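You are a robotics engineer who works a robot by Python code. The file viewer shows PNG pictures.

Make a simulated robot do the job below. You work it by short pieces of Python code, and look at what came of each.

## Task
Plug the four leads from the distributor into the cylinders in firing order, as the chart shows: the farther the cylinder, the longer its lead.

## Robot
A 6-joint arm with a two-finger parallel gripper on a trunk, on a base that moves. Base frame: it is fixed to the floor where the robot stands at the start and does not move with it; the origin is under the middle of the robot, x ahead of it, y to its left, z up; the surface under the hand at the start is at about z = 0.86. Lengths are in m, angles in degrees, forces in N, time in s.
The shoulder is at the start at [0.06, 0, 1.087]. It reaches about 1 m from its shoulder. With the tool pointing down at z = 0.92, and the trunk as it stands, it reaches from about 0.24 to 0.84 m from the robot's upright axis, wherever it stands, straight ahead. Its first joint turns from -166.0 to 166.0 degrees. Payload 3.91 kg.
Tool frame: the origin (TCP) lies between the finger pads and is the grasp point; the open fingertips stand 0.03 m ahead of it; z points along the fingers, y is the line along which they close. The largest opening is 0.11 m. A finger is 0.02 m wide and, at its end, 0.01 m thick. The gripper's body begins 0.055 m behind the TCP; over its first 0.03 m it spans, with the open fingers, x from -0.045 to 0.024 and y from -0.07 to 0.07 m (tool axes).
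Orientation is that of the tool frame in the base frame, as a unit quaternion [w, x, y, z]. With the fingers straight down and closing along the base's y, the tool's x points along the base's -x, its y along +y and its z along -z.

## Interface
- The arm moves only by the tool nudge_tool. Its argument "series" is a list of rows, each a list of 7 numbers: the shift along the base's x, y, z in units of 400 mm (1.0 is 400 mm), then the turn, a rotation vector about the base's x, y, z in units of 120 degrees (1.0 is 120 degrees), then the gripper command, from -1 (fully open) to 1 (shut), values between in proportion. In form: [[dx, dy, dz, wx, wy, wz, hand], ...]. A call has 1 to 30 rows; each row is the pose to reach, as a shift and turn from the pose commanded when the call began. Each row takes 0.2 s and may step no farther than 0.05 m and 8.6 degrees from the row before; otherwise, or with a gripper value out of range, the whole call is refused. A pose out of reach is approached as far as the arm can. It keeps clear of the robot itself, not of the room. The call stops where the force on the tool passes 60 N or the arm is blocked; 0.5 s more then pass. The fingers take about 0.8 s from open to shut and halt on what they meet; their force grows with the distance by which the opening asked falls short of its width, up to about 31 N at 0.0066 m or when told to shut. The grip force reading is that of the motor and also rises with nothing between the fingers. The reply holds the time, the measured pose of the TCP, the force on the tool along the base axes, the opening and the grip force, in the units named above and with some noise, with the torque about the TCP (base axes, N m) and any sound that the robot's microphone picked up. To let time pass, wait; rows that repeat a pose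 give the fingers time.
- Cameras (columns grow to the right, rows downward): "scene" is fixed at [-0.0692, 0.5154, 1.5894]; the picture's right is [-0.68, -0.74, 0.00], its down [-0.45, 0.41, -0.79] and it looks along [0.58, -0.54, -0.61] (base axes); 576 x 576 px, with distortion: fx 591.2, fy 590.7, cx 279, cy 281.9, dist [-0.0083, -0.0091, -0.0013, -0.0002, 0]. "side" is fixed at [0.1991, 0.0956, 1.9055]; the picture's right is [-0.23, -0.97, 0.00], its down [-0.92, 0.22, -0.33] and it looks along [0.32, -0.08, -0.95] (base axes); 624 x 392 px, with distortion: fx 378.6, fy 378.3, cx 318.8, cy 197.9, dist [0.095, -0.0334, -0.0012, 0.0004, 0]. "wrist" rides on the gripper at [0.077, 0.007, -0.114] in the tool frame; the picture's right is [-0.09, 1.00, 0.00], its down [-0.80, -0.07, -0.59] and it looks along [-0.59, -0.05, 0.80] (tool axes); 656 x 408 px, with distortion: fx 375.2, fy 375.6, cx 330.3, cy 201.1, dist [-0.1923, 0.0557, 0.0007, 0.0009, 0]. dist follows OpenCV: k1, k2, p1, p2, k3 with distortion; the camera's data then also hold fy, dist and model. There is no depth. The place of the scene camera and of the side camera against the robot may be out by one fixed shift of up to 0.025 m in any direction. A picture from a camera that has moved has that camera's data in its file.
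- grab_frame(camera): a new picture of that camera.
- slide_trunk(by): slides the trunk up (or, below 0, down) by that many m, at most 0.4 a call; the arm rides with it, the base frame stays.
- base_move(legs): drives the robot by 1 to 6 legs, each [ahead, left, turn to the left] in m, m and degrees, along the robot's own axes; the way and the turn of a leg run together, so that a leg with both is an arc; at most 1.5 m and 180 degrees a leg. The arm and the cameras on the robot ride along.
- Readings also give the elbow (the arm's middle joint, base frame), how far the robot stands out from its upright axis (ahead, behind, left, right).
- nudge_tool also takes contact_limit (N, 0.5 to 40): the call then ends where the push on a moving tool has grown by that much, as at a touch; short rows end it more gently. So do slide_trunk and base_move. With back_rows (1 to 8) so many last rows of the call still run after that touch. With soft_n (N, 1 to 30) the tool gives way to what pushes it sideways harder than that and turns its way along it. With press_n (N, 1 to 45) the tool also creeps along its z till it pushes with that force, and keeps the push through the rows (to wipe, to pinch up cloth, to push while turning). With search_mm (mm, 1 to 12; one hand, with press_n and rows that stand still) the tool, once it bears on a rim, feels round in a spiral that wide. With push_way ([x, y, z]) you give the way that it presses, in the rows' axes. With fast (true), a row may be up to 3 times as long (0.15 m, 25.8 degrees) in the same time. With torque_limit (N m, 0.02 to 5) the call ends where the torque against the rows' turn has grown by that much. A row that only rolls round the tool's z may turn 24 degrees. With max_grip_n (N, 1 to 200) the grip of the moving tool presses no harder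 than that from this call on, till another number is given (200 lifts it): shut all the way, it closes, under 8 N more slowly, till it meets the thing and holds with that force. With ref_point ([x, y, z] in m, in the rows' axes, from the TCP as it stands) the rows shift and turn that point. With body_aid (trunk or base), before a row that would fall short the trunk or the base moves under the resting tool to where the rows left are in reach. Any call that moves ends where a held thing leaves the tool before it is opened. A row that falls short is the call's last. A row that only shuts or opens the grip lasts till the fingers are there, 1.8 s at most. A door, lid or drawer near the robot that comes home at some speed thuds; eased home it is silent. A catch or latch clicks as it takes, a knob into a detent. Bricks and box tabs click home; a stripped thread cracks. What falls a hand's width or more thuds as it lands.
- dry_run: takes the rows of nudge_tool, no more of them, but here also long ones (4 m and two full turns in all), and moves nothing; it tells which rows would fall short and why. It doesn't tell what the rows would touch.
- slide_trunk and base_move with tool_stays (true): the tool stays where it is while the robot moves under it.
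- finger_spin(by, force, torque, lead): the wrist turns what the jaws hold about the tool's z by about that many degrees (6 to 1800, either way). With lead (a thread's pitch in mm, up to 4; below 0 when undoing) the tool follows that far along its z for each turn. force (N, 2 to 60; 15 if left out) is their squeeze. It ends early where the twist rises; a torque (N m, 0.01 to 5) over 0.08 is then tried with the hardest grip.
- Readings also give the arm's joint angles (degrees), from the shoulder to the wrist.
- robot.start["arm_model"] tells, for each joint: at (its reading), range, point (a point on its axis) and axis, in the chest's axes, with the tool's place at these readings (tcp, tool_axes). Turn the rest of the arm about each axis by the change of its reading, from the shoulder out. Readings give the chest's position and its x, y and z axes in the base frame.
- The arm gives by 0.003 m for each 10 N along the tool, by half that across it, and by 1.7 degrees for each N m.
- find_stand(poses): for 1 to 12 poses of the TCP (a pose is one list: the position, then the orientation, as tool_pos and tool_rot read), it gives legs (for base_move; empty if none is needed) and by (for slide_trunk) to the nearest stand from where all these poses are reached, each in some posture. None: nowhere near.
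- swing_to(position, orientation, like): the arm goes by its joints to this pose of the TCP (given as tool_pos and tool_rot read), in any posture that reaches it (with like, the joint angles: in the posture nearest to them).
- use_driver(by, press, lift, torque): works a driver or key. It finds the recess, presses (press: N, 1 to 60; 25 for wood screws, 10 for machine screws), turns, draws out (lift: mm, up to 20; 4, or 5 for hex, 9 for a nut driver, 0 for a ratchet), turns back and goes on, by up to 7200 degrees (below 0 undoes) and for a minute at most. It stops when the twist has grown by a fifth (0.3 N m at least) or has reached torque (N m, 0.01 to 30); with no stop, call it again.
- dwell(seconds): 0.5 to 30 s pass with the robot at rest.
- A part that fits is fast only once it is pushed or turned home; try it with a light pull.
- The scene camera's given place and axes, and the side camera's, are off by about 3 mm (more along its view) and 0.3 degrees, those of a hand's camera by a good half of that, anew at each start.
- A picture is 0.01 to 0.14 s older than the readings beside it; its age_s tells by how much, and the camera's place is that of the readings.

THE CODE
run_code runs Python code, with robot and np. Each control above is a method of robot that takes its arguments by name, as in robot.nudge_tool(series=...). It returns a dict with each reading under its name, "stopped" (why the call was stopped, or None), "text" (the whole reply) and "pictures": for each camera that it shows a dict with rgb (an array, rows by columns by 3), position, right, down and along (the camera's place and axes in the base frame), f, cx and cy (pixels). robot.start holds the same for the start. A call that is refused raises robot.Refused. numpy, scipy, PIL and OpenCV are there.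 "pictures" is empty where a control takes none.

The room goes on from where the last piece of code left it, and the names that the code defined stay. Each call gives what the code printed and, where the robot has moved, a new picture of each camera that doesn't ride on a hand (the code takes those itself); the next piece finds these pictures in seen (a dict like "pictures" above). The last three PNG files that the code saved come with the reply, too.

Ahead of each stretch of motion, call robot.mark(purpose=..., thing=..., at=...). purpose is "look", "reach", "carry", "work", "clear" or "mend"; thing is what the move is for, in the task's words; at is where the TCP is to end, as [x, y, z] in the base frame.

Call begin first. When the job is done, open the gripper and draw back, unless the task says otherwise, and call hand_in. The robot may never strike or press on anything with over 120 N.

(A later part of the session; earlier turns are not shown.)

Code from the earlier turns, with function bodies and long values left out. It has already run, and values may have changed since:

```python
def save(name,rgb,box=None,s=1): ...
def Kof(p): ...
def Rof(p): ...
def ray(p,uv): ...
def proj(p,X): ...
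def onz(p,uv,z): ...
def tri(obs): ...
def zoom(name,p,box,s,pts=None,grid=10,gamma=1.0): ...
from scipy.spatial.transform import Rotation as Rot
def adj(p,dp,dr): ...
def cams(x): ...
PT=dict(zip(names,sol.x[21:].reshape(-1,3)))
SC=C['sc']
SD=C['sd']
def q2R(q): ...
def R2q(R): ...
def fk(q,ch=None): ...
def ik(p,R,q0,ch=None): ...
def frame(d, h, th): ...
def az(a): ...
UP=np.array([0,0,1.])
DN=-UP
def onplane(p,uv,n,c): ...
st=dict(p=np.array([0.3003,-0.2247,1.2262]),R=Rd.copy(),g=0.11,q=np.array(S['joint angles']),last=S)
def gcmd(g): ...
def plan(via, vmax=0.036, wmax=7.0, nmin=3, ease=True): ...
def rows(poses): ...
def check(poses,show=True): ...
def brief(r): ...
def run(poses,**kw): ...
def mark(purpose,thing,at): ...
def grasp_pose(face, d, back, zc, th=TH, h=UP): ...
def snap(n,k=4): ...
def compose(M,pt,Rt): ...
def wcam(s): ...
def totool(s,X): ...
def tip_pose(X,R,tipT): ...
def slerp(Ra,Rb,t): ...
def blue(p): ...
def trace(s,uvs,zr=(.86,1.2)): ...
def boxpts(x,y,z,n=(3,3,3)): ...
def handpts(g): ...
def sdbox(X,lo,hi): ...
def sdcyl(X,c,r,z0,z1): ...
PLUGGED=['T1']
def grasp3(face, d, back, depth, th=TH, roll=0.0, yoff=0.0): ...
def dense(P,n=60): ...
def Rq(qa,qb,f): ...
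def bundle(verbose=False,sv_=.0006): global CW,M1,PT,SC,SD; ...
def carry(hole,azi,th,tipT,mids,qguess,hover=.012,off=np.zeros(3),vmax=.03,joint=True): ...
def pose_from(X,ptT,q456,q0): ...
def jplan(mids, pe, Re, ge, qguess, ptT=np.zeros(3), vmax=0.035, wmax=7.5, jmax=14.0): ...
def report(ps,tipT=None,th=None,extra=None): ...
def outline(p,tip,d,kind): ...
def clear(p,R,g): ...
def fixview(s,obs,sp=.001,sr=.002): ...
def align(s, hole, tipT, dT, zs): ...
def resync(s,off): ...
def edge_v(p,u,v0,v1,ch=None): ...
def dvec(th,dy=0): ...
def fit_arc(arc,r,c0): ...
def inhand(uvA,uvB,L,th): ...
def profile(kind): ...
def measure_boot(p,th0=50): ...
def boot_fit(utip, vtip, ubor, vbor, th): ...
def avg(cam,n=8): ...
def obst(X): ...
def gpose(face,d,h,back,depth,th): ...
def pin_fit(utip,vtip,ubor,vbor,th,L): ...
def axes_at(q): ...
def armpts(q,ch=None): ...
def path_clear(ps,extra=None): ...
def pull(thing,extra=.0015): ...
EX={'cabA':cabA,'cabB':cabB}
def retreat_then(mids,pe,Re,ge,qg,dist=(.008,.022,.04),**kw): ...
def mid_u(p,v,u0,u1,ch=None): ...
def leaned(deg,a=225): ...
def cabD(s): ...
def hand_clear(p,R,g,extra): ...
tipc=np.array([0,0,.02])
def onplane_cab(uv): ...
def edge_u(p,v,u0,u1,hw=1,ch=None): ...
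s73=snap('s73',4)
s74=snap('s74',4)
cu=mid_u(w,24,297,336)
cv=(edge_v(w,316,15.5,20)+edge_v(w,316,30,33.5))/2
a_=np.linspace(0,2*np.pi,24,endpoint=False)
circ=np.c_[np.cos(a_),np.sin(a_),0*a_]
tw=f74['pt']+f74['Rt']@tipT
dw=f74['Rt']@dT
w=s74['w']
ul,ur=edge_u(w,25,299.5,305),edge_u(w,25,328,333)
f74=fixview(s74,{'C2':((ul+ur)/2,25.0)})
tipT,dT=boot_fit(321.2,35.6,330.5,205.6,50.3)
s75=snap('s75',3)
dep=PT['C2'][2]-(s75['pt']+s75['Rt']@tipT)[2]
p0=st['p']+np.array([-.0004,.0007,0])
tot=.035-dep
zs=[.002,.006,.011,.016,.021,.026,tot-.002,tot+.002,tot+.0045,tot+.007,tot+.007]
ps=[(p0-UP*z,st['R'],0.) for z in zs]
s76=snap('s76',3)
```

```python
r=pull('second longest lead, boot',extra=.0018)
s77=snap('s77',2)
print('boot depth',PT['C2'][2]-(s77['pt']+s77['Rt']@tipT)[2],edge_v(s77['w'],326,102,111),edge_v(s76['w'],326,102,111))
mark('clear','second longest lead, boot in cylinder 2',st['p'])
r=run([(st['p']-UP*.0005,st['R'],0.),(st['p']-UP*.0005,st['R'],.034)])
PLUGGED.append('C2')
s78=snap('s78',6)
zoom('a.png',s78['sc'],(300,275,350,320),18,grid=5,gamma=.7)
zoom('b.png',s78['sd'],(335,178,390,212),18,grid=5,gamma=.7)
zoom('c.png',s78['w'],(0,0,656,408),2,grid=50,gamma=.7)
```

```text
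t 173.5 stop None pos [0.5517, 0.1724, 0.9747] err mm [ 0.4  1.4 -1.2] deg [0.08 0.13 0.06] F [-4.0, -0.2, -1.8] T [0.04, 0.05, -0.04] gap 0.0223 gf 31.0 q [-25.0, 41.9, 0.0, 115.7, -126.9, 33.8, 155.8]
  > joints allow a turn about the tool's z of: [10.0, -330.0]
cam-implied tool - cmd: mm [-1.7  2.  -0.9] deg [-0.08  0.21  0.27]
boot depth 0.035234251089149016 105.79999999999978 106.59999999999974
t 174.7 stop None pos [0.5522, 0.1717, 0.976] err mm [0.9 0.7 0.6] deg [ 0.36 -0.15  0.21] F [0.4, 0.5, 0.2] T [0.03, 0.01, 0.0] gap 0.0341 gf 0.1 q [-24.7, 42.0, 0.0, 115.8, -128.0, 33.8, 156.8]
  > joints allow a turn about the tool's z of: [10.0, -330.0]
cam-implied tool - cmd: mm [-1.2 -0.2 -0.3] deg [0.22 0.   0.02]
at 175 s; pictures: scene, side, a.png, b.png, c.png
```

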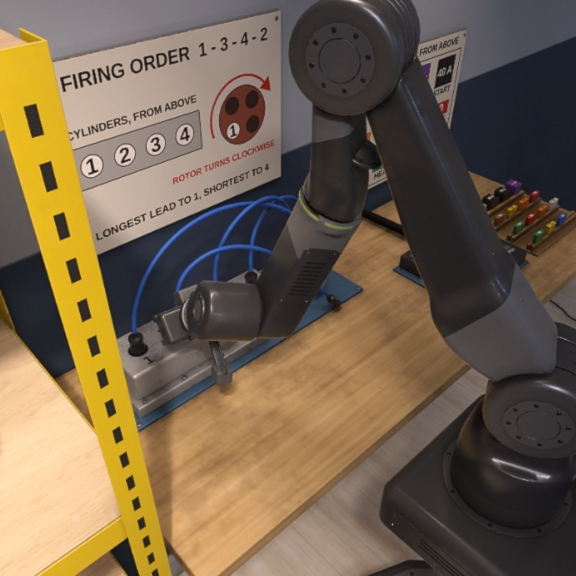

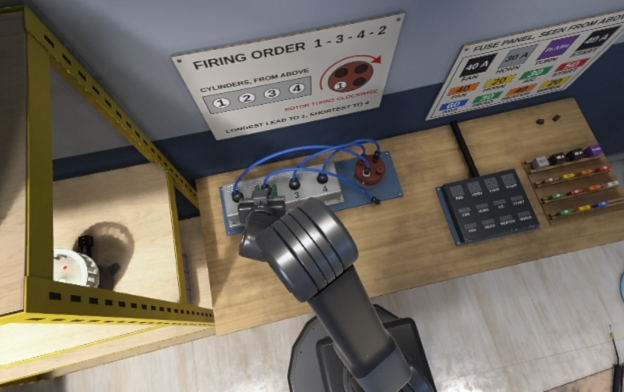

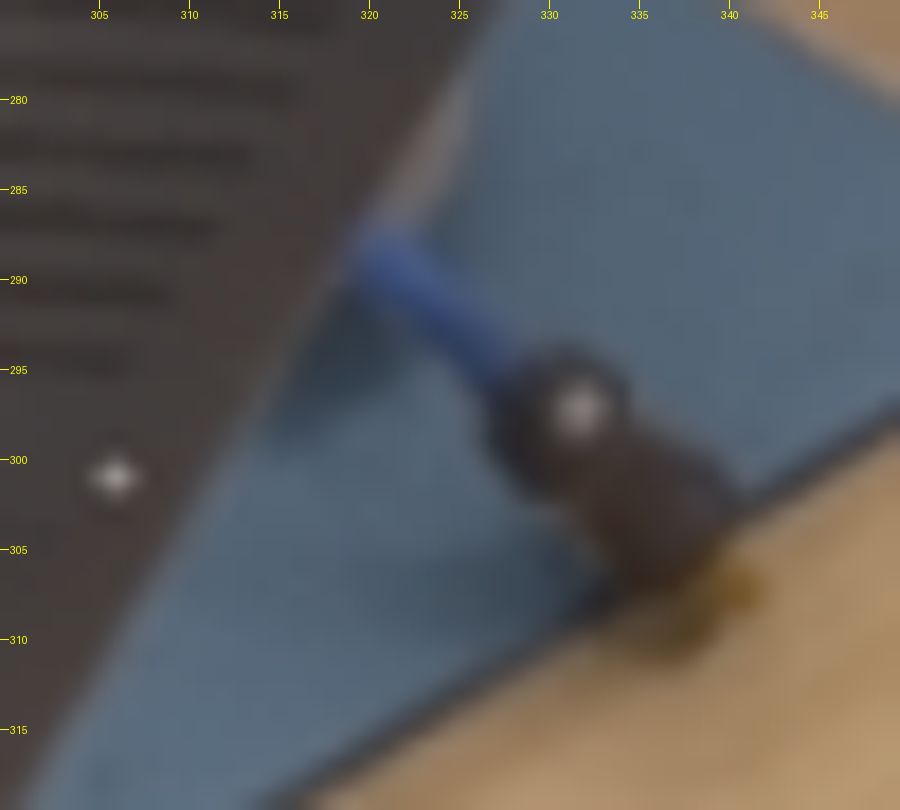

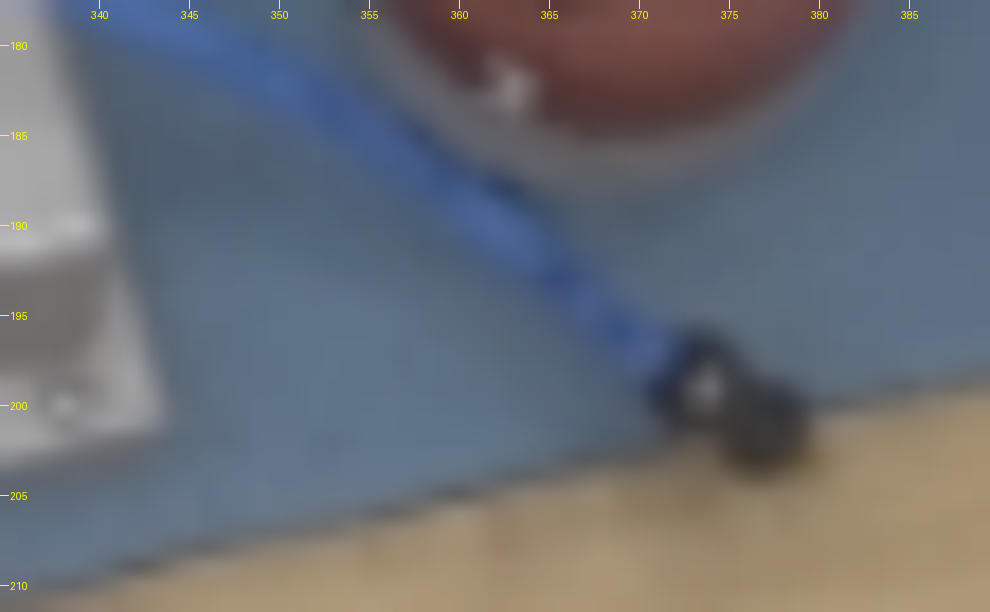

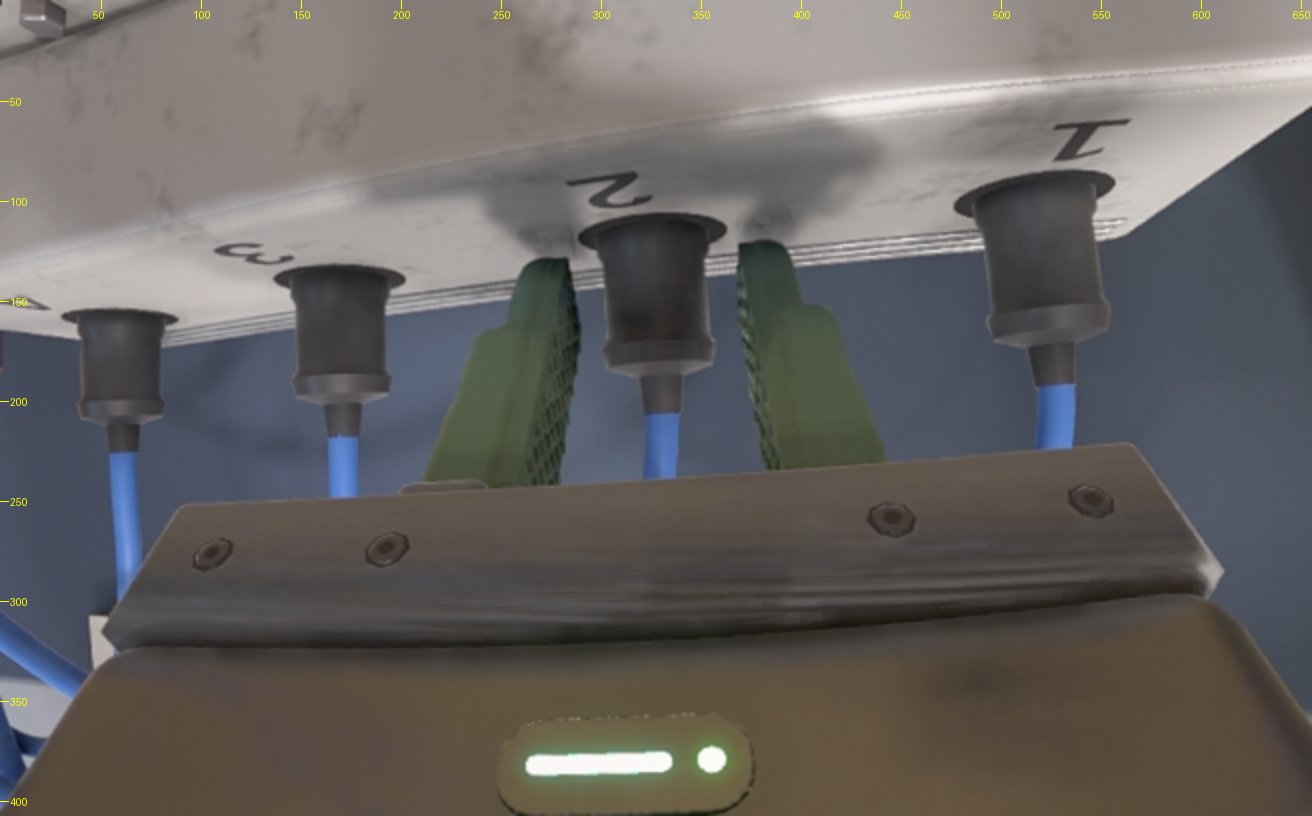

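```python
w=s78['w'];W=wcam(s78)
obs={}
for n,(ul,ur,vl,vr) in {'C4':(30.5,88.5,157.3,159.3),'C3':(136,202,138.5,138.8),'C2':(289,362.5,118,114.2),'C1':(476.5,556.8,103,90.3)}.items(): obs[n]=((ul+ur)/2,(vl+vr)/2)
f78=fixview(s78,obs);W=wcam(f78)
for n,(u,v0,v1) in {'C4':(61,220,230),'C3':(170,212,223),'C2':(330,200,211),'C1':(526,186,197)}.items():
    v=edge_v(w,u,v0,v1,ch=2);o,dd=ray(W,(u,v));c=PT[n];t=((c-o)[:2]@dd[:2])/(dd[:2]@dd[:2])-.0036
    print(n,'border height over the well, mm',round(((o+dd*t)[2]-c[2])*1000,2),v)
Xb,res=tri([(SC,(327.7,295.2)),(SD,(371.5,197.6))]);print(Xb,res)
Xt,res=tri([(SC,(341.8,308.2)),(SD,(379.6,203.6))]);print(Xt,res,np.linalg.norm(Xt-Xb),(Xt-Xb)/np.linalg.norm(Xt-Xb))
Xm,res=tri([(SC,(330.3,298)),(SD,(373.2,198.7))]);print(Xm,res)
Xf,res=tri([(SC,(336.6,303.7)),(SD,(376.8,201.4))]);print(Xf,res)
trace(s78,[(321,289),(324,291.5),(181,275),(190,260),(205,251),(225,247),(245,247),(265,251)],(.87,1.12))
```

```text
view fix mm [0.8 0.3 0.1] deg [ 0.05 -0.01  0.07] res [ 0.2 -0.3  0.2  0.1 -0.4  0.1  0.2 -0. ]
C4 border height over the well, mm 38.68 225.99999999999966
C3 border height over the well, mm 38.4 218.09999999999965
C2 border height over the well, mm 38.26 206.49999999999963
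C1 border height over the well, mm 38.24 192.39999999999964
[ 0.4963 -0.1148  0.9004] [array([0.3, 0.1]), array([-0.2, -0.1])]
[ 0.4839 -0.1422  0.8609] [array([-0.3, -0.1]), array([0.2, 0.1])] 0.049600077418774 [-0.2493 -0.5525 -0.7953]
[ 0.4946 -0.1206  0.8914] [array([0.3, 0.1]), array([-0.1, -0.1])]
[ 0.489  -0.1326  0.8743] [array([-0., -0.]), array([0., 0.])]
(321, 289) [[0.503, -0.102, 0.918]]
(324, 291.5) [[0.499, -0.106, 0.912]]
(181, 275) [[0.664, 0.094, 0.961], [0.566, 0.152, 1.045]]
(190, 260) [[0.646, 0.083, 0.998], [0.56, 0.137, 1.069], [0.521, 0.161, 1.101]]
(205, 251) [[0.641, 0.053, 1.006], [0.56, 0.108, 1.072]]
(225, 247) [[0.642, 0.008, 0.993], [0.596, 0.043, 1.032], [0.558, 0.071, 1.064], [0.531, 0.09, 1.086]]
(245, 247) [[0.639, -0.035, 0.975], [0.552, 0.034, 1.05]]
(265, 251) [[0.664, -0.106, 0.92], [0.63, -0.077, 0.951], [0.544, -0.002, 1.029]]
at 175 s; pictures: none, as the robot has not moved
```

```python
dP=np.array([-.249,-.555,-.793]);dP/=np.linalg.norm(dP);tipP=Xb+dP*.0512;faceP=tipP-dP*.0155
EX['cabC']=dense(np.array([Xb,[.503,-.102,.918],[.515,-.075,.955],[.531,-.038,.998],[.544,-.002,1.029],[.552,.034,1.05],[.558,.071,1.064],[.56,.108,1.072],[.562,.137,1.066],[.566,.156,1.04],[.568,.168,.983]]),80)
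ch=np.array(st['last']['chest position'])
EXn={k:EX[k] for k in EX if k!='cabC'};EXn['cabC']=EX['cabC'][6:]
for a in range(170,265,10):
    th=48;p,R=gpose(faceP,dP,az(a),.02*np.sin(np.radians(th))+.0025,.012,th)
    o=hand_clear(p,R,.03,EXn);out=[]
    for q0 in([10,40,0,110,20,35,-80],[-10,40,0,120,-120,35,100]):
        q,c=ik(p,R,np.array(q0,float),ch);out.append((q.round().tolist(),round(c,3)))
    print(a,{k:(v[0],int(v[1]*1000)) for k,v in o.items()},R[:,2].round(2),out)
tp=np.array([.0235,0,.042])
for a in(205,215,225,235,245):
    R=frame(DN,az(a),48);p=tip_pose(PT['T2']-UP*.0155,R,tp);q,c=ik(p,R,np.array([25,45,0,80,60,60,-120.]),ch)
    print(a,q.round(),round(c,3),{k:(v[0],int(v[1]*1000)) for k,v in hand_clear(p,R,.022,{k:EX[k] for k in('cabA','cabB','cabD')}).items()})
```

```text
170 {'f': ('table', 0), 'b': ('table', 21)} [ 0.55 -0.56 -0.62] [([-5.0, 50.0, 0.0, 112.0, 66.0, -42.0, -71.0], np.float64(0.0)), ([10.0, 53.0, 0.0, 127.0, -144.0, 52.0, 131.0], np.float64(0.0))]
180 {'f': ('table', 1), 'b': ('cabC', 25)} [ 0.55 -0.48 -0.68] [([-2.0, 48.0, 0.0, 113.0, 61.0, -35.0, -76.0], np.float64(0.0)), ([14.0, 50.0, 0.0, 126.0, -152.0, 44.0, 126.0], np.float64(0.0))]
190 {'f': ('table', 1), 'b': ('cabC', 25)} [ 0.54 -0.38 -0.75] [([1.0, 45.0, 0.0, 113.0, 59.0, -26.0, -83.0], np.float64(0.0)), ([19.0, 48.0, 0.0, 125.0, -161.0, 34.0, 123.0], np.float64(0.0))]
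200 {'f': ('table', 3), 'b': ('cabC', 25)} [ 0.52 -0.28 -0.81] [([6.0, 43.0, 0.0, 111.0, 61.0, -15.0, -96.0], np.float64(0.0)), ([23.0, 45.0, 0.0, 122.0, -171.0, 23.0, 122.0], np.float64(0.0))]
210 {'f': ('table', 4), 'b': ('cabC', 25)} [ 0.47 -0.18 -0.87] [([21.0, 41.0, 0.0, 109.0, 124.0, 0.0, -180.0], np.float64(0.0)), ([25.0, 42.0, 0.0, 114.0, -201.0, 7.0, 142.0], np.float64(0.0))]
220 {'f': ('table', 6), 'b': ('T2', 17)} [ 0.39 -0.07 -0.92] [([8.0, 42.0, 0.0, 114.0, -4.0, 0.0, -47.0], np.float64(0.038)), ([24.0, 42.0, 0.0, 116.0, -151.0, -3.0, 85.0], np.float64(1.764))]
230 {'f': ('dist', 8), 'b': ('T2', 8)} [ 0.29  0.03 -0.96] [([11.0, 42.0, 0.0, 106.0, 17.0, 17.0, -78.0], np.float64(0.0)), ([26.0, 43.0, 0.0, 116.0, -127.0, -11.0, 51.0], np.float64(0.0))]
240 {'f': ('dist', 4), 'b': ('T2', -2)} [ 0.16  0.12 -0.98] [([13.0, 43.0, 0.0, 100.0, 18.0, 31.0, -88.0], np.float64(0.0)), ([30.0, 44.0, 0.0, 106.0, -156.0, -27.0, 69.0], np.float64(0.0))]
250 {'f': ('dist', 0), 'b': ('T2', -4)} [ 0.01  0.19 -0.98] [([14.0, 46.0, 0.0, 93.0, 16.0, 44.0, -95.0], np.float64(0.0)), ([30.0, 46.0, 0.0, 99.0, -165.0, -41.0, 69.0], np.float64(0.0))]
260 {'f': ('dist', -6), 'b': ('dist', -11)} [-0.14  0.23 -0.96] [([14.0, 49.0, 0.0, 87.0, 13.0, 56.0, -102.0], np.float64(0.0)), ([29.0, 49.0, 0.0, 91.0, -170.0, -54.0, 66.0], np.float64(0.0))]
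205 [  30.   36.    0.   97.   72.   40. -110.] 0.0 {'f': ('T2', 3), 'b': ('cabA', 52)}
215 [  31.   38.    0.   93.   66.   48. -112.] 0.0 {'f': ('T2', 3), 'b': ('cabA', 59)}
225 [  31.   40.    0.   89.   60.   56. -114.] 0.0 {'f': ('T2', 3), 'b': ('cabD', 62)}
235 [  31.   43.    0.   84.   56.   64. -117.] 0.0 {'f': ('T2', 3), 'b': ('cabD', 58)}
245 [  31.   45.    0.   79.   51.   72. -120.] 0.0 {'f': ('T2', 3), 'b': ('cabD', 53)}
at 175 s; pictures: none, as the robot has not moved
```

```python
for a in(222,225,228):
    for th in(45,47,50):
        p,R=gpose(faceP,dP,az(a),.02*np.sin(np.radians(th))+.0025,.012,th);o=hand_clear(p,R,.028,EXn);q,c=ik(p,R,np.array([10,40,0,110,20,25,-80.]),ch)
        print(a,th,{k:(v[0],int(v[1]*1000)) for k,v in o.items()},q.round(),round(c,3))
THP=47;pg,Rg=gpose(faceP,dP,az(226),.02*np.sin(np.radians(THP))+.0025,.012,THP)
hP=az(226)-dP*(az(226)@dP);hP/=np.linalg.norm(hP)
uapp=-Rg[:,2]+np.array([-.25,-.1,0]);uapp/=np.linalg.norm(uapp)
print([(k,{a:(b[0],int(round(b[1]*1000))) for a,b in hand_clear(pg+uapp*k,Rg,.028,EXn).items()}) for k in(0,.01,.02,.035,.05)])
ppre=pg+uapp*.045
ps=retreat_then([(np.array([.475,.13,1.02]),(.2,.1,.17),.033),(np.array([.445,.02,1.005]),(.6,.45,.55),.03),(np.array([.445,-.09,.965]),(.93,.88,.92),.028)],ppre,Rg,.028,[10,40,0,110,15,14,-75],ptT=tipc)
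report(ps,extra=EX)
Q=check(ps,False);print(np.c_[[p+R@tipc for p,R,g in ps],Q[:,4:].round(),[R[2,2] for p,R,g in ps]][::2])
```

```text
222 45 {'f': ('table', 8), 'b': ('T2', 13)} [  8.  42.   0. 116. -26.   3. -26.] 0.062
222 47 {'f': ('table', 7), 'b': ('T2', 15)} [  8.  42.   0. 115. -14.   2. -38.] 0.001
222 50 {'f': ('table', 7), 'b': ('T2', 17)} [ 10.  41.   0. 109.  23.   7. -77.] 0.0
225 45 {'f': ('table', 8), 'b': ('T2', 11)} [  8.  42.   0. 111.  -5.   9. -49.] 0.0
225 47 {'f': ('table', 8), 'b': ('T2', 12)} [  9.  42.   0. 110.   7.   9. -63.] 0.0
225 50 {'f': ('table', 8), 'b': ('T2', 13)} [ 11.  41.   0. 108.  24.  11. -81.] 0.0
228 45 {'f': ('table', 9), 'b': ('T2', 8)} [  9.  42.   0. 108.   4.  14. -61.] 0.0
228 47 {'f': ('table', 9), 'b': ('T2', 9)} [ 10.  42.   0. 107.  12.  14. -71.] 0.0
228 50 {'f': ('table', 8), 'b': ('T2', 10)} [ 12.  41.   0. 106.  24.  15. -84.] 0.0
[(0, {'f': ('table', 9), 'b': ('T2', 11)}), (0.01, {'f': ('dist', 16), 'b': ('T2', 20)}), (0.02, {'f': ('dist', 22), 'b': ('plugT1', 27)}), (0.035, {'f': ('dist', 29), 'b': ('plugT1', 35)}), (0.05, {'f': ('dist', 37), 'b': ('plugT1', 46)})]
22 rows; q min [ -33.   20.    0.  112. -126.   15.  -66.] max [ 10.  41.   0. 127.   8.  34. 156.] end [ 10.  34.   0. 112.   8.  15. -66.] max step [ 4.  4.  0.  3.  9.  2. 13.]
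wrist min [ 0.3285 -0.1248  1.1117] max [0.3946 0.2058 1.2111]
closest [('f:plugC2', 5, 0), ('f:cover', 8, 0), ('f:cabC', 15, 1), ('f:plugC1', 30, 0), ('b:cabA', 31, 0), ('b:cabC', 33, 0), ('f:dist', 35, 21), ('f:plugC3', 35, 0)]
[[   0.5603    0.1693    0.9677 -126.       34.      156.       -0.6402]
 [   0.5362    0.1739    0.9882 -121.       34.      153.       -0.6402]
 [   0.5099    0.1591    1.0035 -112.       34.      140.       -0.6677]
 [   0.4735    0.1271    1.02    -94.       32.      113.       -0.7312]
 [   0.4587    0.0929    1.0175  -76.       30.       87.       -0.8039]
 [   0.4488    0.0572    1.0121  -60.       28.       60.       -0.8685]
 [   0.445     0.0212    1.0052  -44.       26.       34.       -0.9151]
 [   0.445    -0.0127    0.9973  -29.       23.        7.       -0.9402]
 [   0.445    -0.0464    0.986   -15.       21.      -20.       -0.948 ]
 [   0.445    -0.0865    0.9669   -2.       18.      -46.       -0.9451]
 [   0.4626   -0.1229    0.9322    7.       15.      -63.       -0.9461]]
at 175 s; pictures: none, as the robot has not moved
```

```python
THP=49;AZP=228;pg,Rg=gpose(faceP,dP,az(AZP),.02*np.sin(np.radians(THP))+.0025,.012,THP)
uapp=-Rg[:,2]+np.array([-.22,-.1,0]);uapp/=np.linalg.norm(uapp);ppre=pg+uapp*.045
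ps=retreat_then([(np.array([.475,.13,1.02]),(.2,.1,.17),.033),(np.array([.445,.02,1.005]),(.6,.45,.55),.03),(np.array([.445,-.09,.965]),(.93,.88,.92),.028)],ppre,Rg,.028,[10,40,0,110,18,18,-78],ptT=tipc)
report(ps,extra=EX)
mark('clear','second longest lead, boot in cylinder 2',ps[2][0])
mark('reach','second longest lead, pin',pg)
r=run(ps)
s79=snap('s79',4)
W=wcam(s79)
zoom('a.png',s79['w'],(0,0,656,408),2,grid=50,gamma=.7,pts=np.vstack([outline(W,tipP,dP,'p'),proj(W,[PT['sNR']])]))
zoom('b.png',s79['sc'],(280,240,370,330),10,grid=10,gamma=.7,pts=outline(SC,tipP,dP,'p'))
```

```text
22 rows; q min [ -33.   21.    0.  110. -126.   19.  -78.] max [ 13.  41.   0. 126.  17.  34. 156.] end [ 13.  34.   0. 110.  17.  19. -78.] max step [ 5.  4.  0.  3. 10.  1. 14.]
wrist min [ 0.33   -0.1372  1.1117] max [0.3957 0.2058 1.2136]
closest [('f:plugC2', 5, 0), ('f:cover', 8, 0), ('f:cabC', 15, 1), ('f:plugC1', 30, 0), ('b:cabA', 31, 0), ('b:cabC', 33, 0), ('f:dist', 33, 21), ('f:plugC3', 35, 0)]
t 180.2 stop None pos [0.4634, -0.1316, 0.9434] err mm [ 1.6  0.3 -0.4] deg [0.25 0.11 0.21] F [-0.8, -0.2, 0.1] T [0.01, -0.01, -0.04] gap 0.028 gf 0.0 q [12.4, 34.4, 0.0, 109.4, 17.9, 19.2, -78.2]
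  > joints allow a turn about the tool's z of: [250.0, -90.0]
cam-implied tool - cmd: mm [-0.5 -0.2  0.4] deg [0.32 0.1  0.16]
at 180 s; pictures: scene, side, a.png, b.png
```

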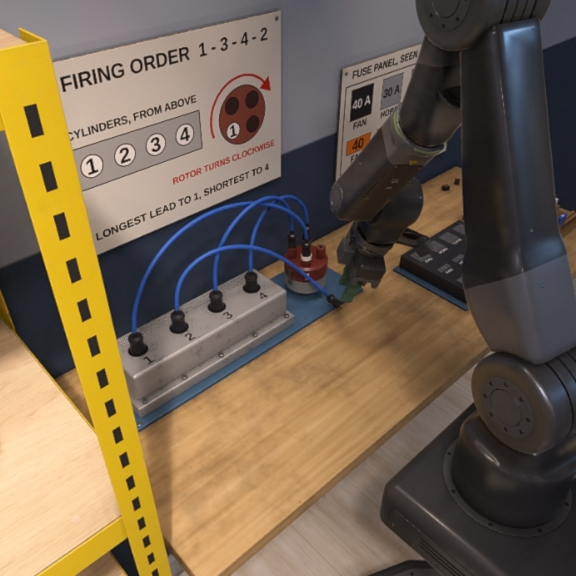

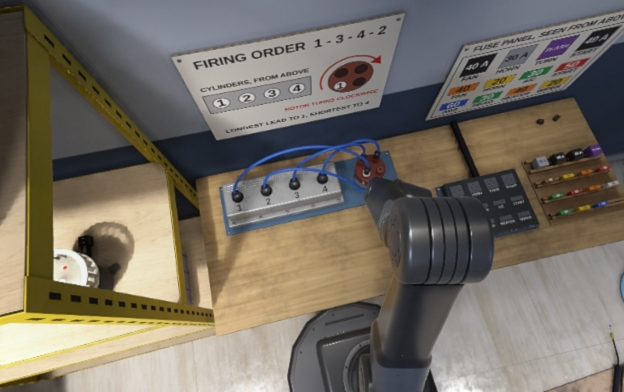

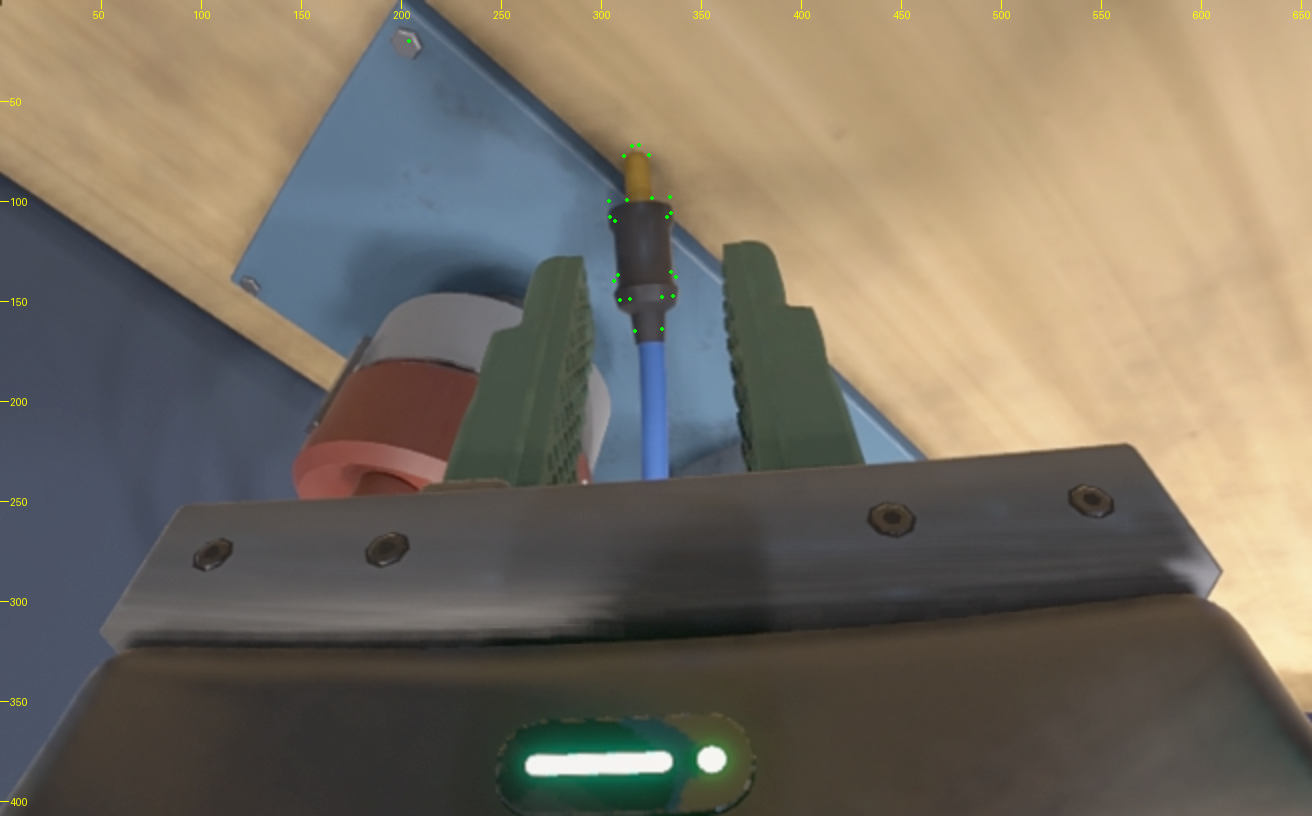

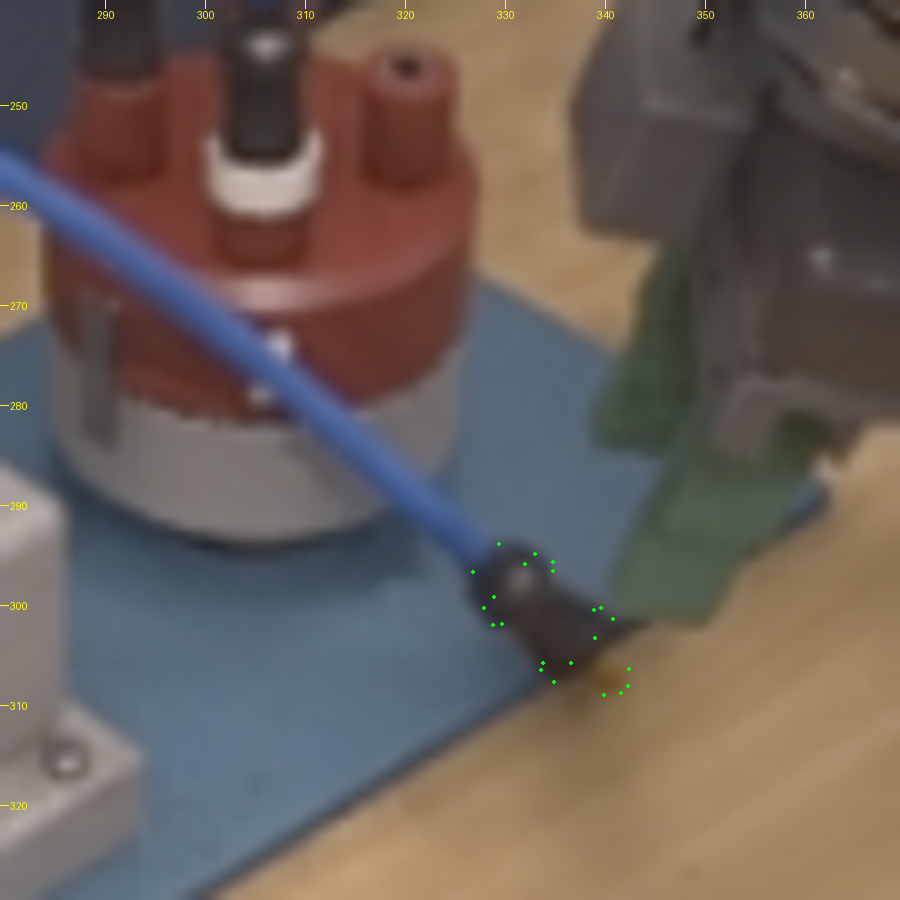

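```python
w=s79['w']
f79=fixview(s79,{'sNR':(202.5,21.3)});W=wcam(f79)
vt=edge_v(w,318,71,79);vb=edge_v(w,324,165,175,ch=2)
ut=(edge_u(w,84,309,315)+edge_u(w,84,322,328))/2-.5;ub=(edge_u(w,174,315,321)+edge_u(w,174,328,335))/2-.2
print(ut,vt,ub,vb)
Xb2,res=tri([(W,(ub,vb+1.5)),(SC,(327.4,294.9)),(SD,(371.5,197.6))]);print(Xb2,res)
Xt2,res=tri([(W,(ut,vt+.3)),(SC,(341.8,308.2)),(SD,(379.6,203.6))]);print(Xt2,res,np.linalg.norm(Xt2-Xb2))
dP2=(Xt2-Xb2)/np.linalg.norm(Xt2-Xb2);tipP2=(Xt2+Xb2)/2+dP2*.026;print(dP2,tipP2)
zoom('a.png',s79['w'],(280,60,365,190),8,grid=10,gamma=.7,pts=outline(W,tipP2,dP2,'p'))
zoom('b.png',s79['sc'],(315,282,350,317),24,grid=5,gamma=.7,pts=outline(SC,tipP2,dP2,'p'))
```

```text
view fix mm [-0.8  0.2 -0.6] deg [ 0.01  0.02 -0.01] res [ 0.1 -0.1]
318.80000000000086 75.09999999999977 324.87500000000085 170.4999999999997
[ 0.4954 -0.1132  0.9033] [array([-0.3, -0.9]), array([ 0.5, -0.3]), array([-0.5, -0.1])]
[ 0.4834 -0.1418  0.8611] [array([-1.4,  0.8]), array([-0.2,  0.1]), array([0.1, 0.3])] 0.05237715092915817
[-0.2288 -0.5465 -0.8056] [ 0.4834 -0.1417  0.8613]
at 180 s; pictures: a.png, b.png
```

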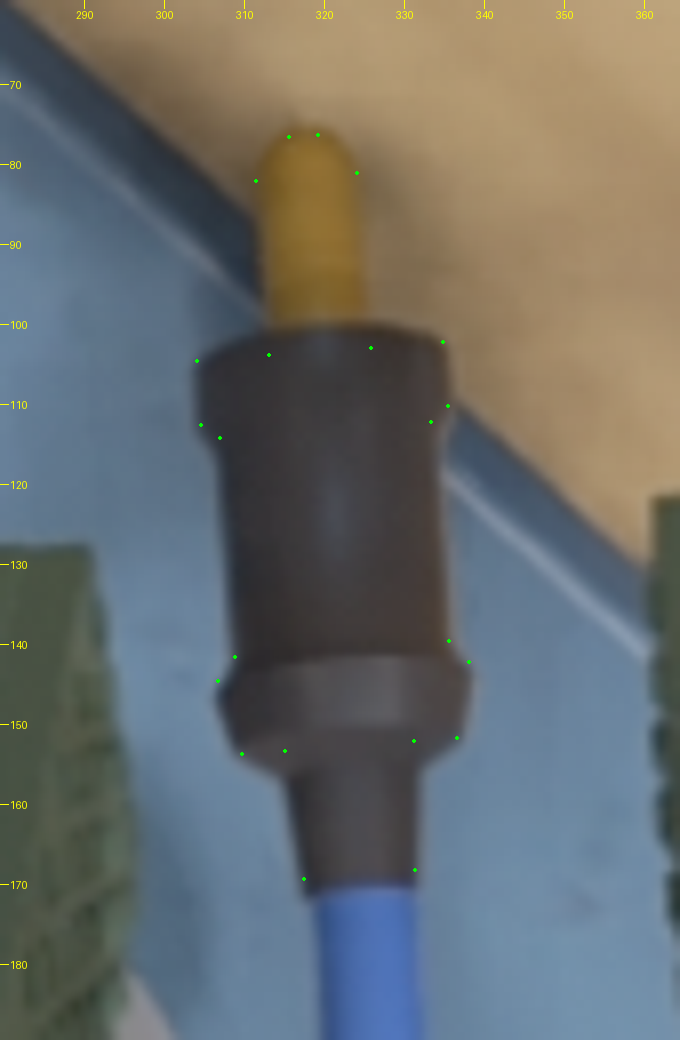

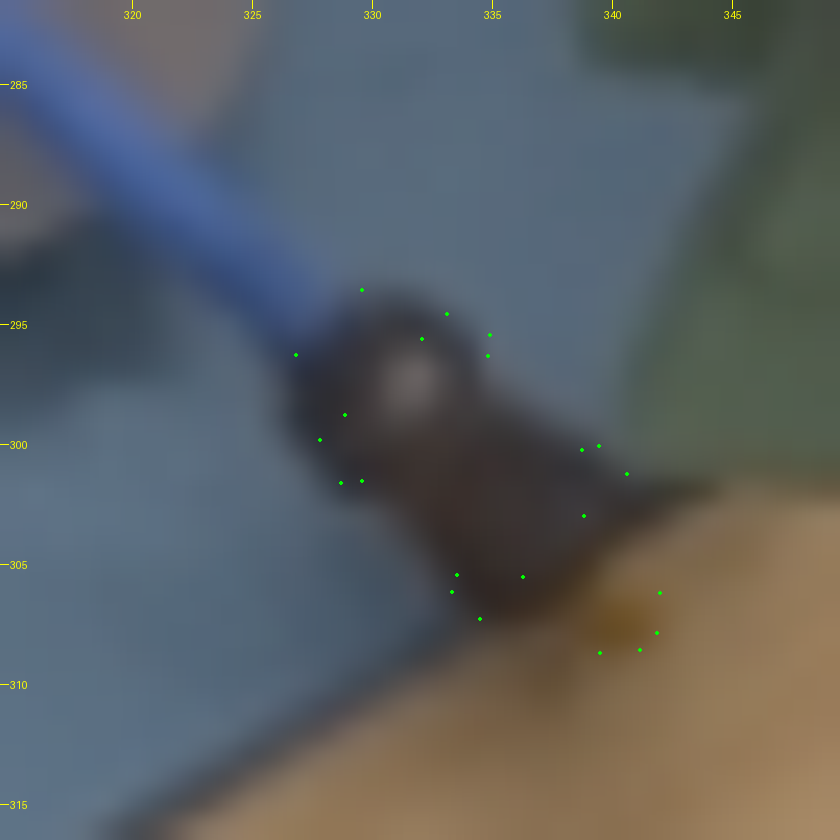

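```python
tipP,dP=tipP2-dP2*.0003,dP2
pg,Rg=gpose(tipP-dP*.0155,dP,az(AZP),.02*np.sin(np.radians(THP))+.0027,.012,THP)
off=f79['pt']-st['p'];dR=f79['Rt']@st['R'].T;pc,Rc=pg-off,dR.T@Rg
print(off*1000,hand_clear(pg,Rg,.027,EXn),np.degrees(Rot.from_matrix(Rc@st['R'].T).as_rotvec()))
u=st['p']-pc;L_=np.linalg.norm(u);u/=L_
ps=[(pc+u*k,Rc,.027) for k in(L_-.008,L_-.019,.013,.006,.002,0)]
check(ps)
mark('reach','second longest lead, pin',pg)
r=run(ps,contact_limit=4)
s80=snap('s80',2)
zoom('a.png',s80['w'],(230,0,430,240),4,grid=10,gamma=.7)
print(totool(s80,tipP))
```

```text
[-1.2504 -0.0056 -0.1788] {'f': ('table', np.float64(0.011176632855172675)), 'b': ('T2', np.float64(0.014485634898957989))} [ 0.3932 -1.3488  0.1818]
6 rows; q min [ 12.  35.   0. 107.  22.  14. -84.] max [ 13.  41.   0. 109.  24.  17. -82.] end [ 12.  41.   0. 107.  24.  14. -84.] max step [0. 2. 0. 1. 4. 2. 4.]
wrist min [ 0.3953 -0.1376  1.0996] max [ 0.4136 -0.1324  1.1294]
t 182.5 stop None pos [0.4855, -0.1252, 0.9067] err mm [ 1.3  0.3 -0.6] deg [ 0.35  0.15 -0.06] F [0.3, -0.6, 0.4] T [0.03, 0.02, 0.0] gap 0.0267 gf 0.2 q [11.4, 40.8, 0.0, 106.5, 24.3, 14.6, -83.6]
  > joints allow a turn about the tool's z of: [250.0, -90.0]
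cam-implied tool - cmd: mm [-0.5 -0.8  0.2] deg [ 0.18  0.22 -0.02]
[0.0231 0.0011 0.0426]
at 182 s; pictures: scene, side, a.png
```

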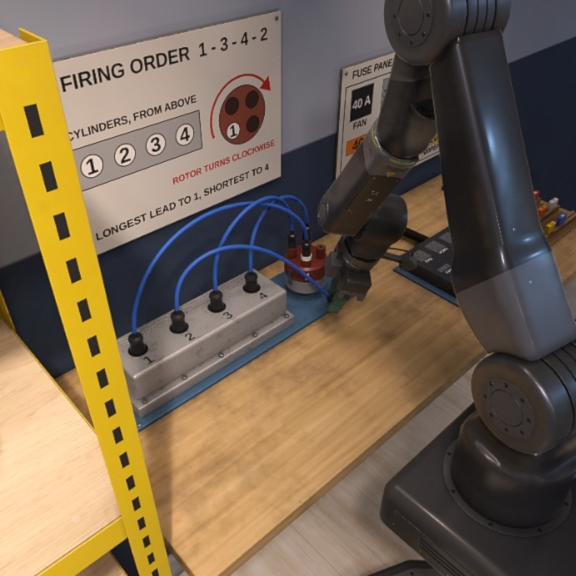

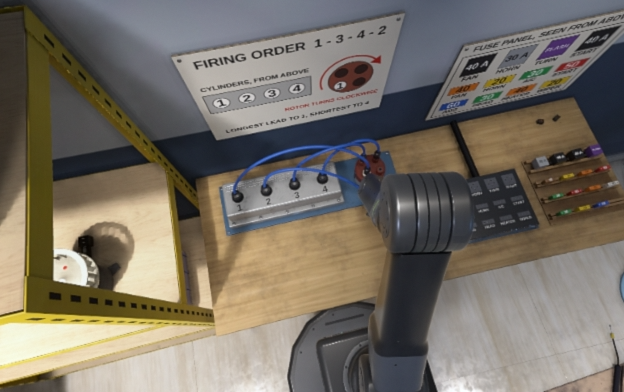

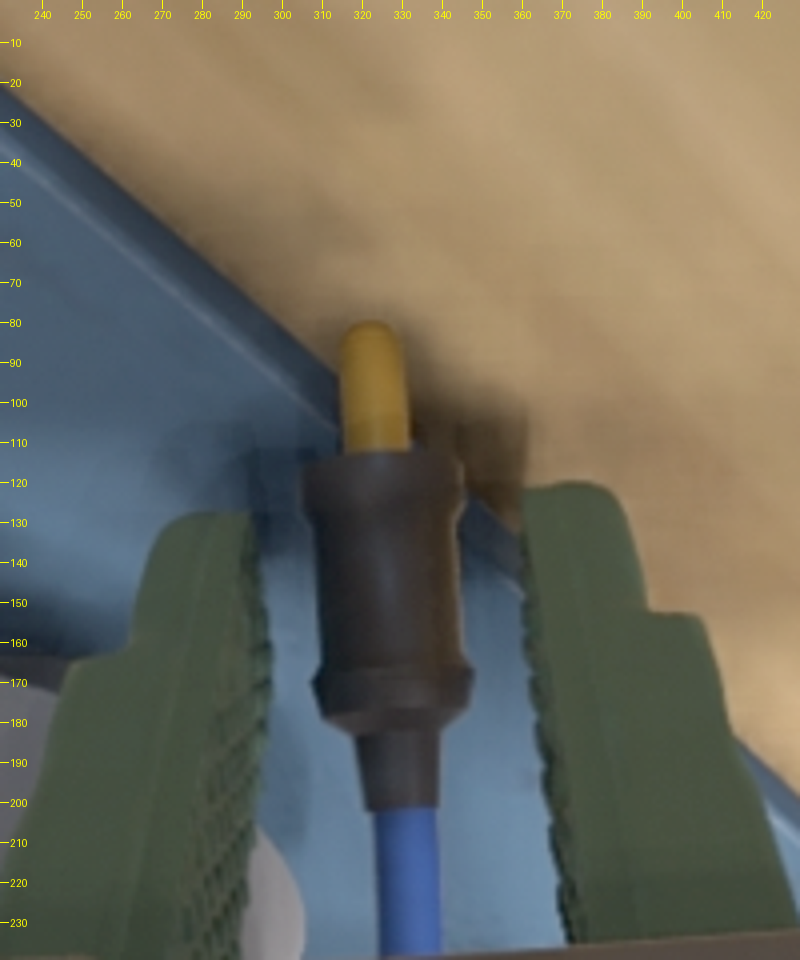

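```python
r=run([(st['p'],st['R'],0.)])
s81=snap('s81',4);w=s81['w']
zoom('a.png',w,(270,60,390,230),5,grid=10,gamma=.7)
vt=edge_v(w,323,74,85);vb=edge_v(w,331,195,207,ch=2)
ut=(edge_u(w,92,311,319)+edge_u(w,92,327,336))/2-.5;ub=(edge_u(w,207,319,327)+edge_u(w,207,335,343))/2-.2
print(ut,vt,ub,vb)
tipT,dT=pin_fit(ut,vt,ub,vb,THP,.0519);print(tipT,dT)
Rh=frame(DN,az(225),THP);ph=tip_pose(PT['T2']+UP*.009,Rh,tipT);t0=st['p']+st['R']@tipT
ps=jplan([(t0+[-.002,-.002,.025],.05,0.),(np.array([.488,-.147,.945]),.5,0.),(np.array([.515,-.147,.987]),.9,0.)],ph,Rh,0.,[31,40,0,89,60,56,-114],ptT=tipT,vmax=.026,wmax=6)
report(ps,tipT,THP,{k:EX[k] for k in('cabA','cabB','cabD')})
```

```text
t 183.1 stop None pos [0.4857, -0.1249, 0.9071] err mm [ 1.5  0.6 -0.2] deg [ 0.3   0.25 -0.07] F [0.8, 0.5, 0.2] T [0.0, 0.03, 0.04] gap 0.0158 gf 30.9 q [11.3, 40.8, 0.0, 106.5, 24.1, 14.7, -83.3]
  > mean force: [0.32, -0.29, -0.06]
  > joints allow a turn about the tool's z of: [250.0, -90.0]
cam-implied tool - cmd: mm [-0.3 -0.4  0.5] deg [ 0.2   0.29 -0.01]
321.9000000000008 78.49999999999974 332.5250000000013 201.29999999999964
[ 0.0254 -0.0005  0.0406] [ 0.7545 -0.0244  0.6559]
10 rows; q min [  12.   30.    0.   89.   25.   15. -112.] max [ 32.  39.   0. 107.  60.  58. -84.] end [  31.   37.    0.   89.   60.   58. -112.] max step [4. 3. 0. 3. 6. 8. 5.]
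wrist min [ 0.3927 -0.2617  1.1071] max [ 0.4283 -0.1332  1.183 ]
closest [('f:plugT1', 13, 9), ('f:cabD', 14, 9), ('f:plugT4', 14, 9), ('f:cabA', 14, 9), ('f:dist', 15, 0), ('f:plate', 20, 0), ('f:table', 21, 0), ('b:T2', 22, 0)]
[[   0.4823   -0.1445    0.8712    0.0102 -112.      -54.       25.       15.      -84.    ]
 [   0.4826   -0.1465    0.9114    0.046  -114.      -59.       31.       23.      -89.    ]
 [   0.4887   -0.147     0.9478    0.0403 -121.      -70.       43.       37.      -99.    ]
 [   0.5049   -0.147     0.9812    0.035  -123.      -82.       53.       50.     -107.    ]
 [   0.5401   -0.144     0.9841    0.0119 -126.      -90.       59.       58.     -112.    ]]
at 183 s; pictures: scene, side, a.png
```

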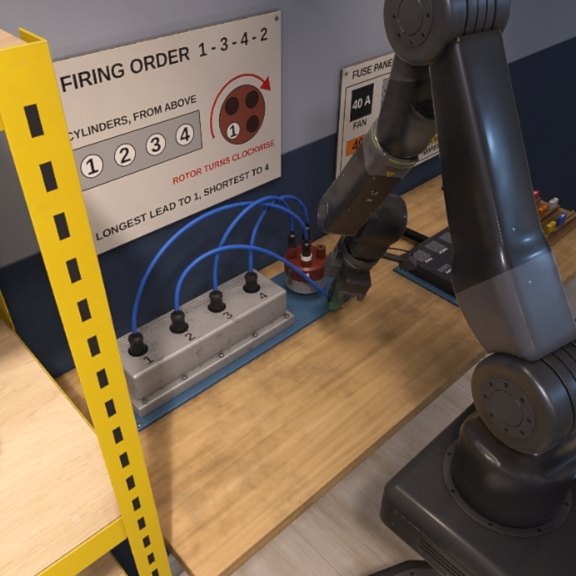

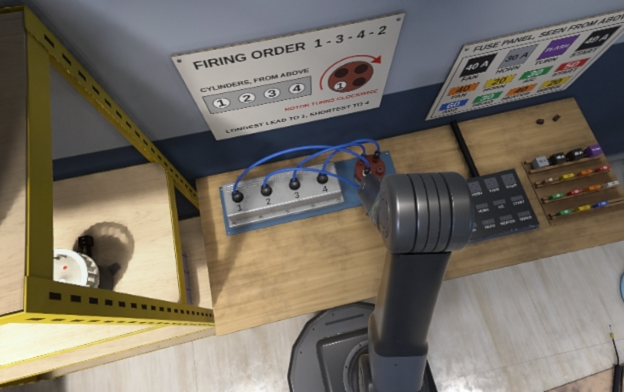

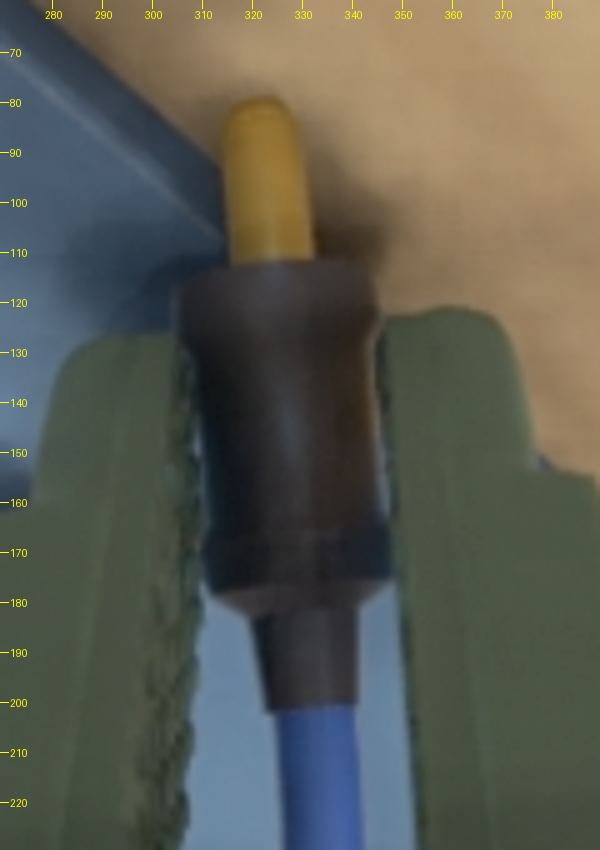

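```python
tipT=np.array([.0243,0,.0415]);ph=tip_pose(PT['T2']+UP*.009,Rh,tipT);t0=st['p']+st['R']@tipT
ps=jplan([(t0+[-.002,-.002,.025],.05,0.),(np.array([.488,-.147,.945]),.5,0.),(np.array([.515,-.147,.988]),.9,0.)],ph,Rh,0.,[31,40,0,89,60,56,-114],ptT=tipT,vmax=.022,wmax=5.5)
mark('carry','second longest lead, pin to the tower for cylinder 2',ph)
r=run(ps)
s82=snap('s82',4);s82['sc']=avg('scene',10)
W=wcam(s82);tw=s82['pt']+s82['Rt']@tipT
zoom('a.png',s82['w'],(220,20,440,230),5,grid=10,gamma=.7,pts=proj(W,[PT['T2'],PT['T1'],PT['T4']]))
zoom('b.png',s82['sc'],(295,210,345,260),18,grid=5,gamma=.65,pts=np.vstack([outline(SC,tw,DN,'p')[:8],proj(SC,[PT['T2']])]))
```

```text
t 185.8 stop None pos [0.5372, -0.153, 1.0259] err mm [ 0.   0.6 -0.8] deg [ 0.25 -0.2   0.31] F [0.2, 0.6, -0.3] T [-0.05, -0.01, 0.03] gap 0.0158 gf 31.3 q [31.4, 37.5, 0.0, 88.5, 60.0, 58.4, -112.3]
  > joints allow a turn about the tool's z of: [280.0, -60.0]
cam-implied tool - cmd: mm [-2.1 -0.5  0.6] deg [ 0.12 -0.23  0.38]
at 186 s; pictures: scene, side, a.png, b.png
```

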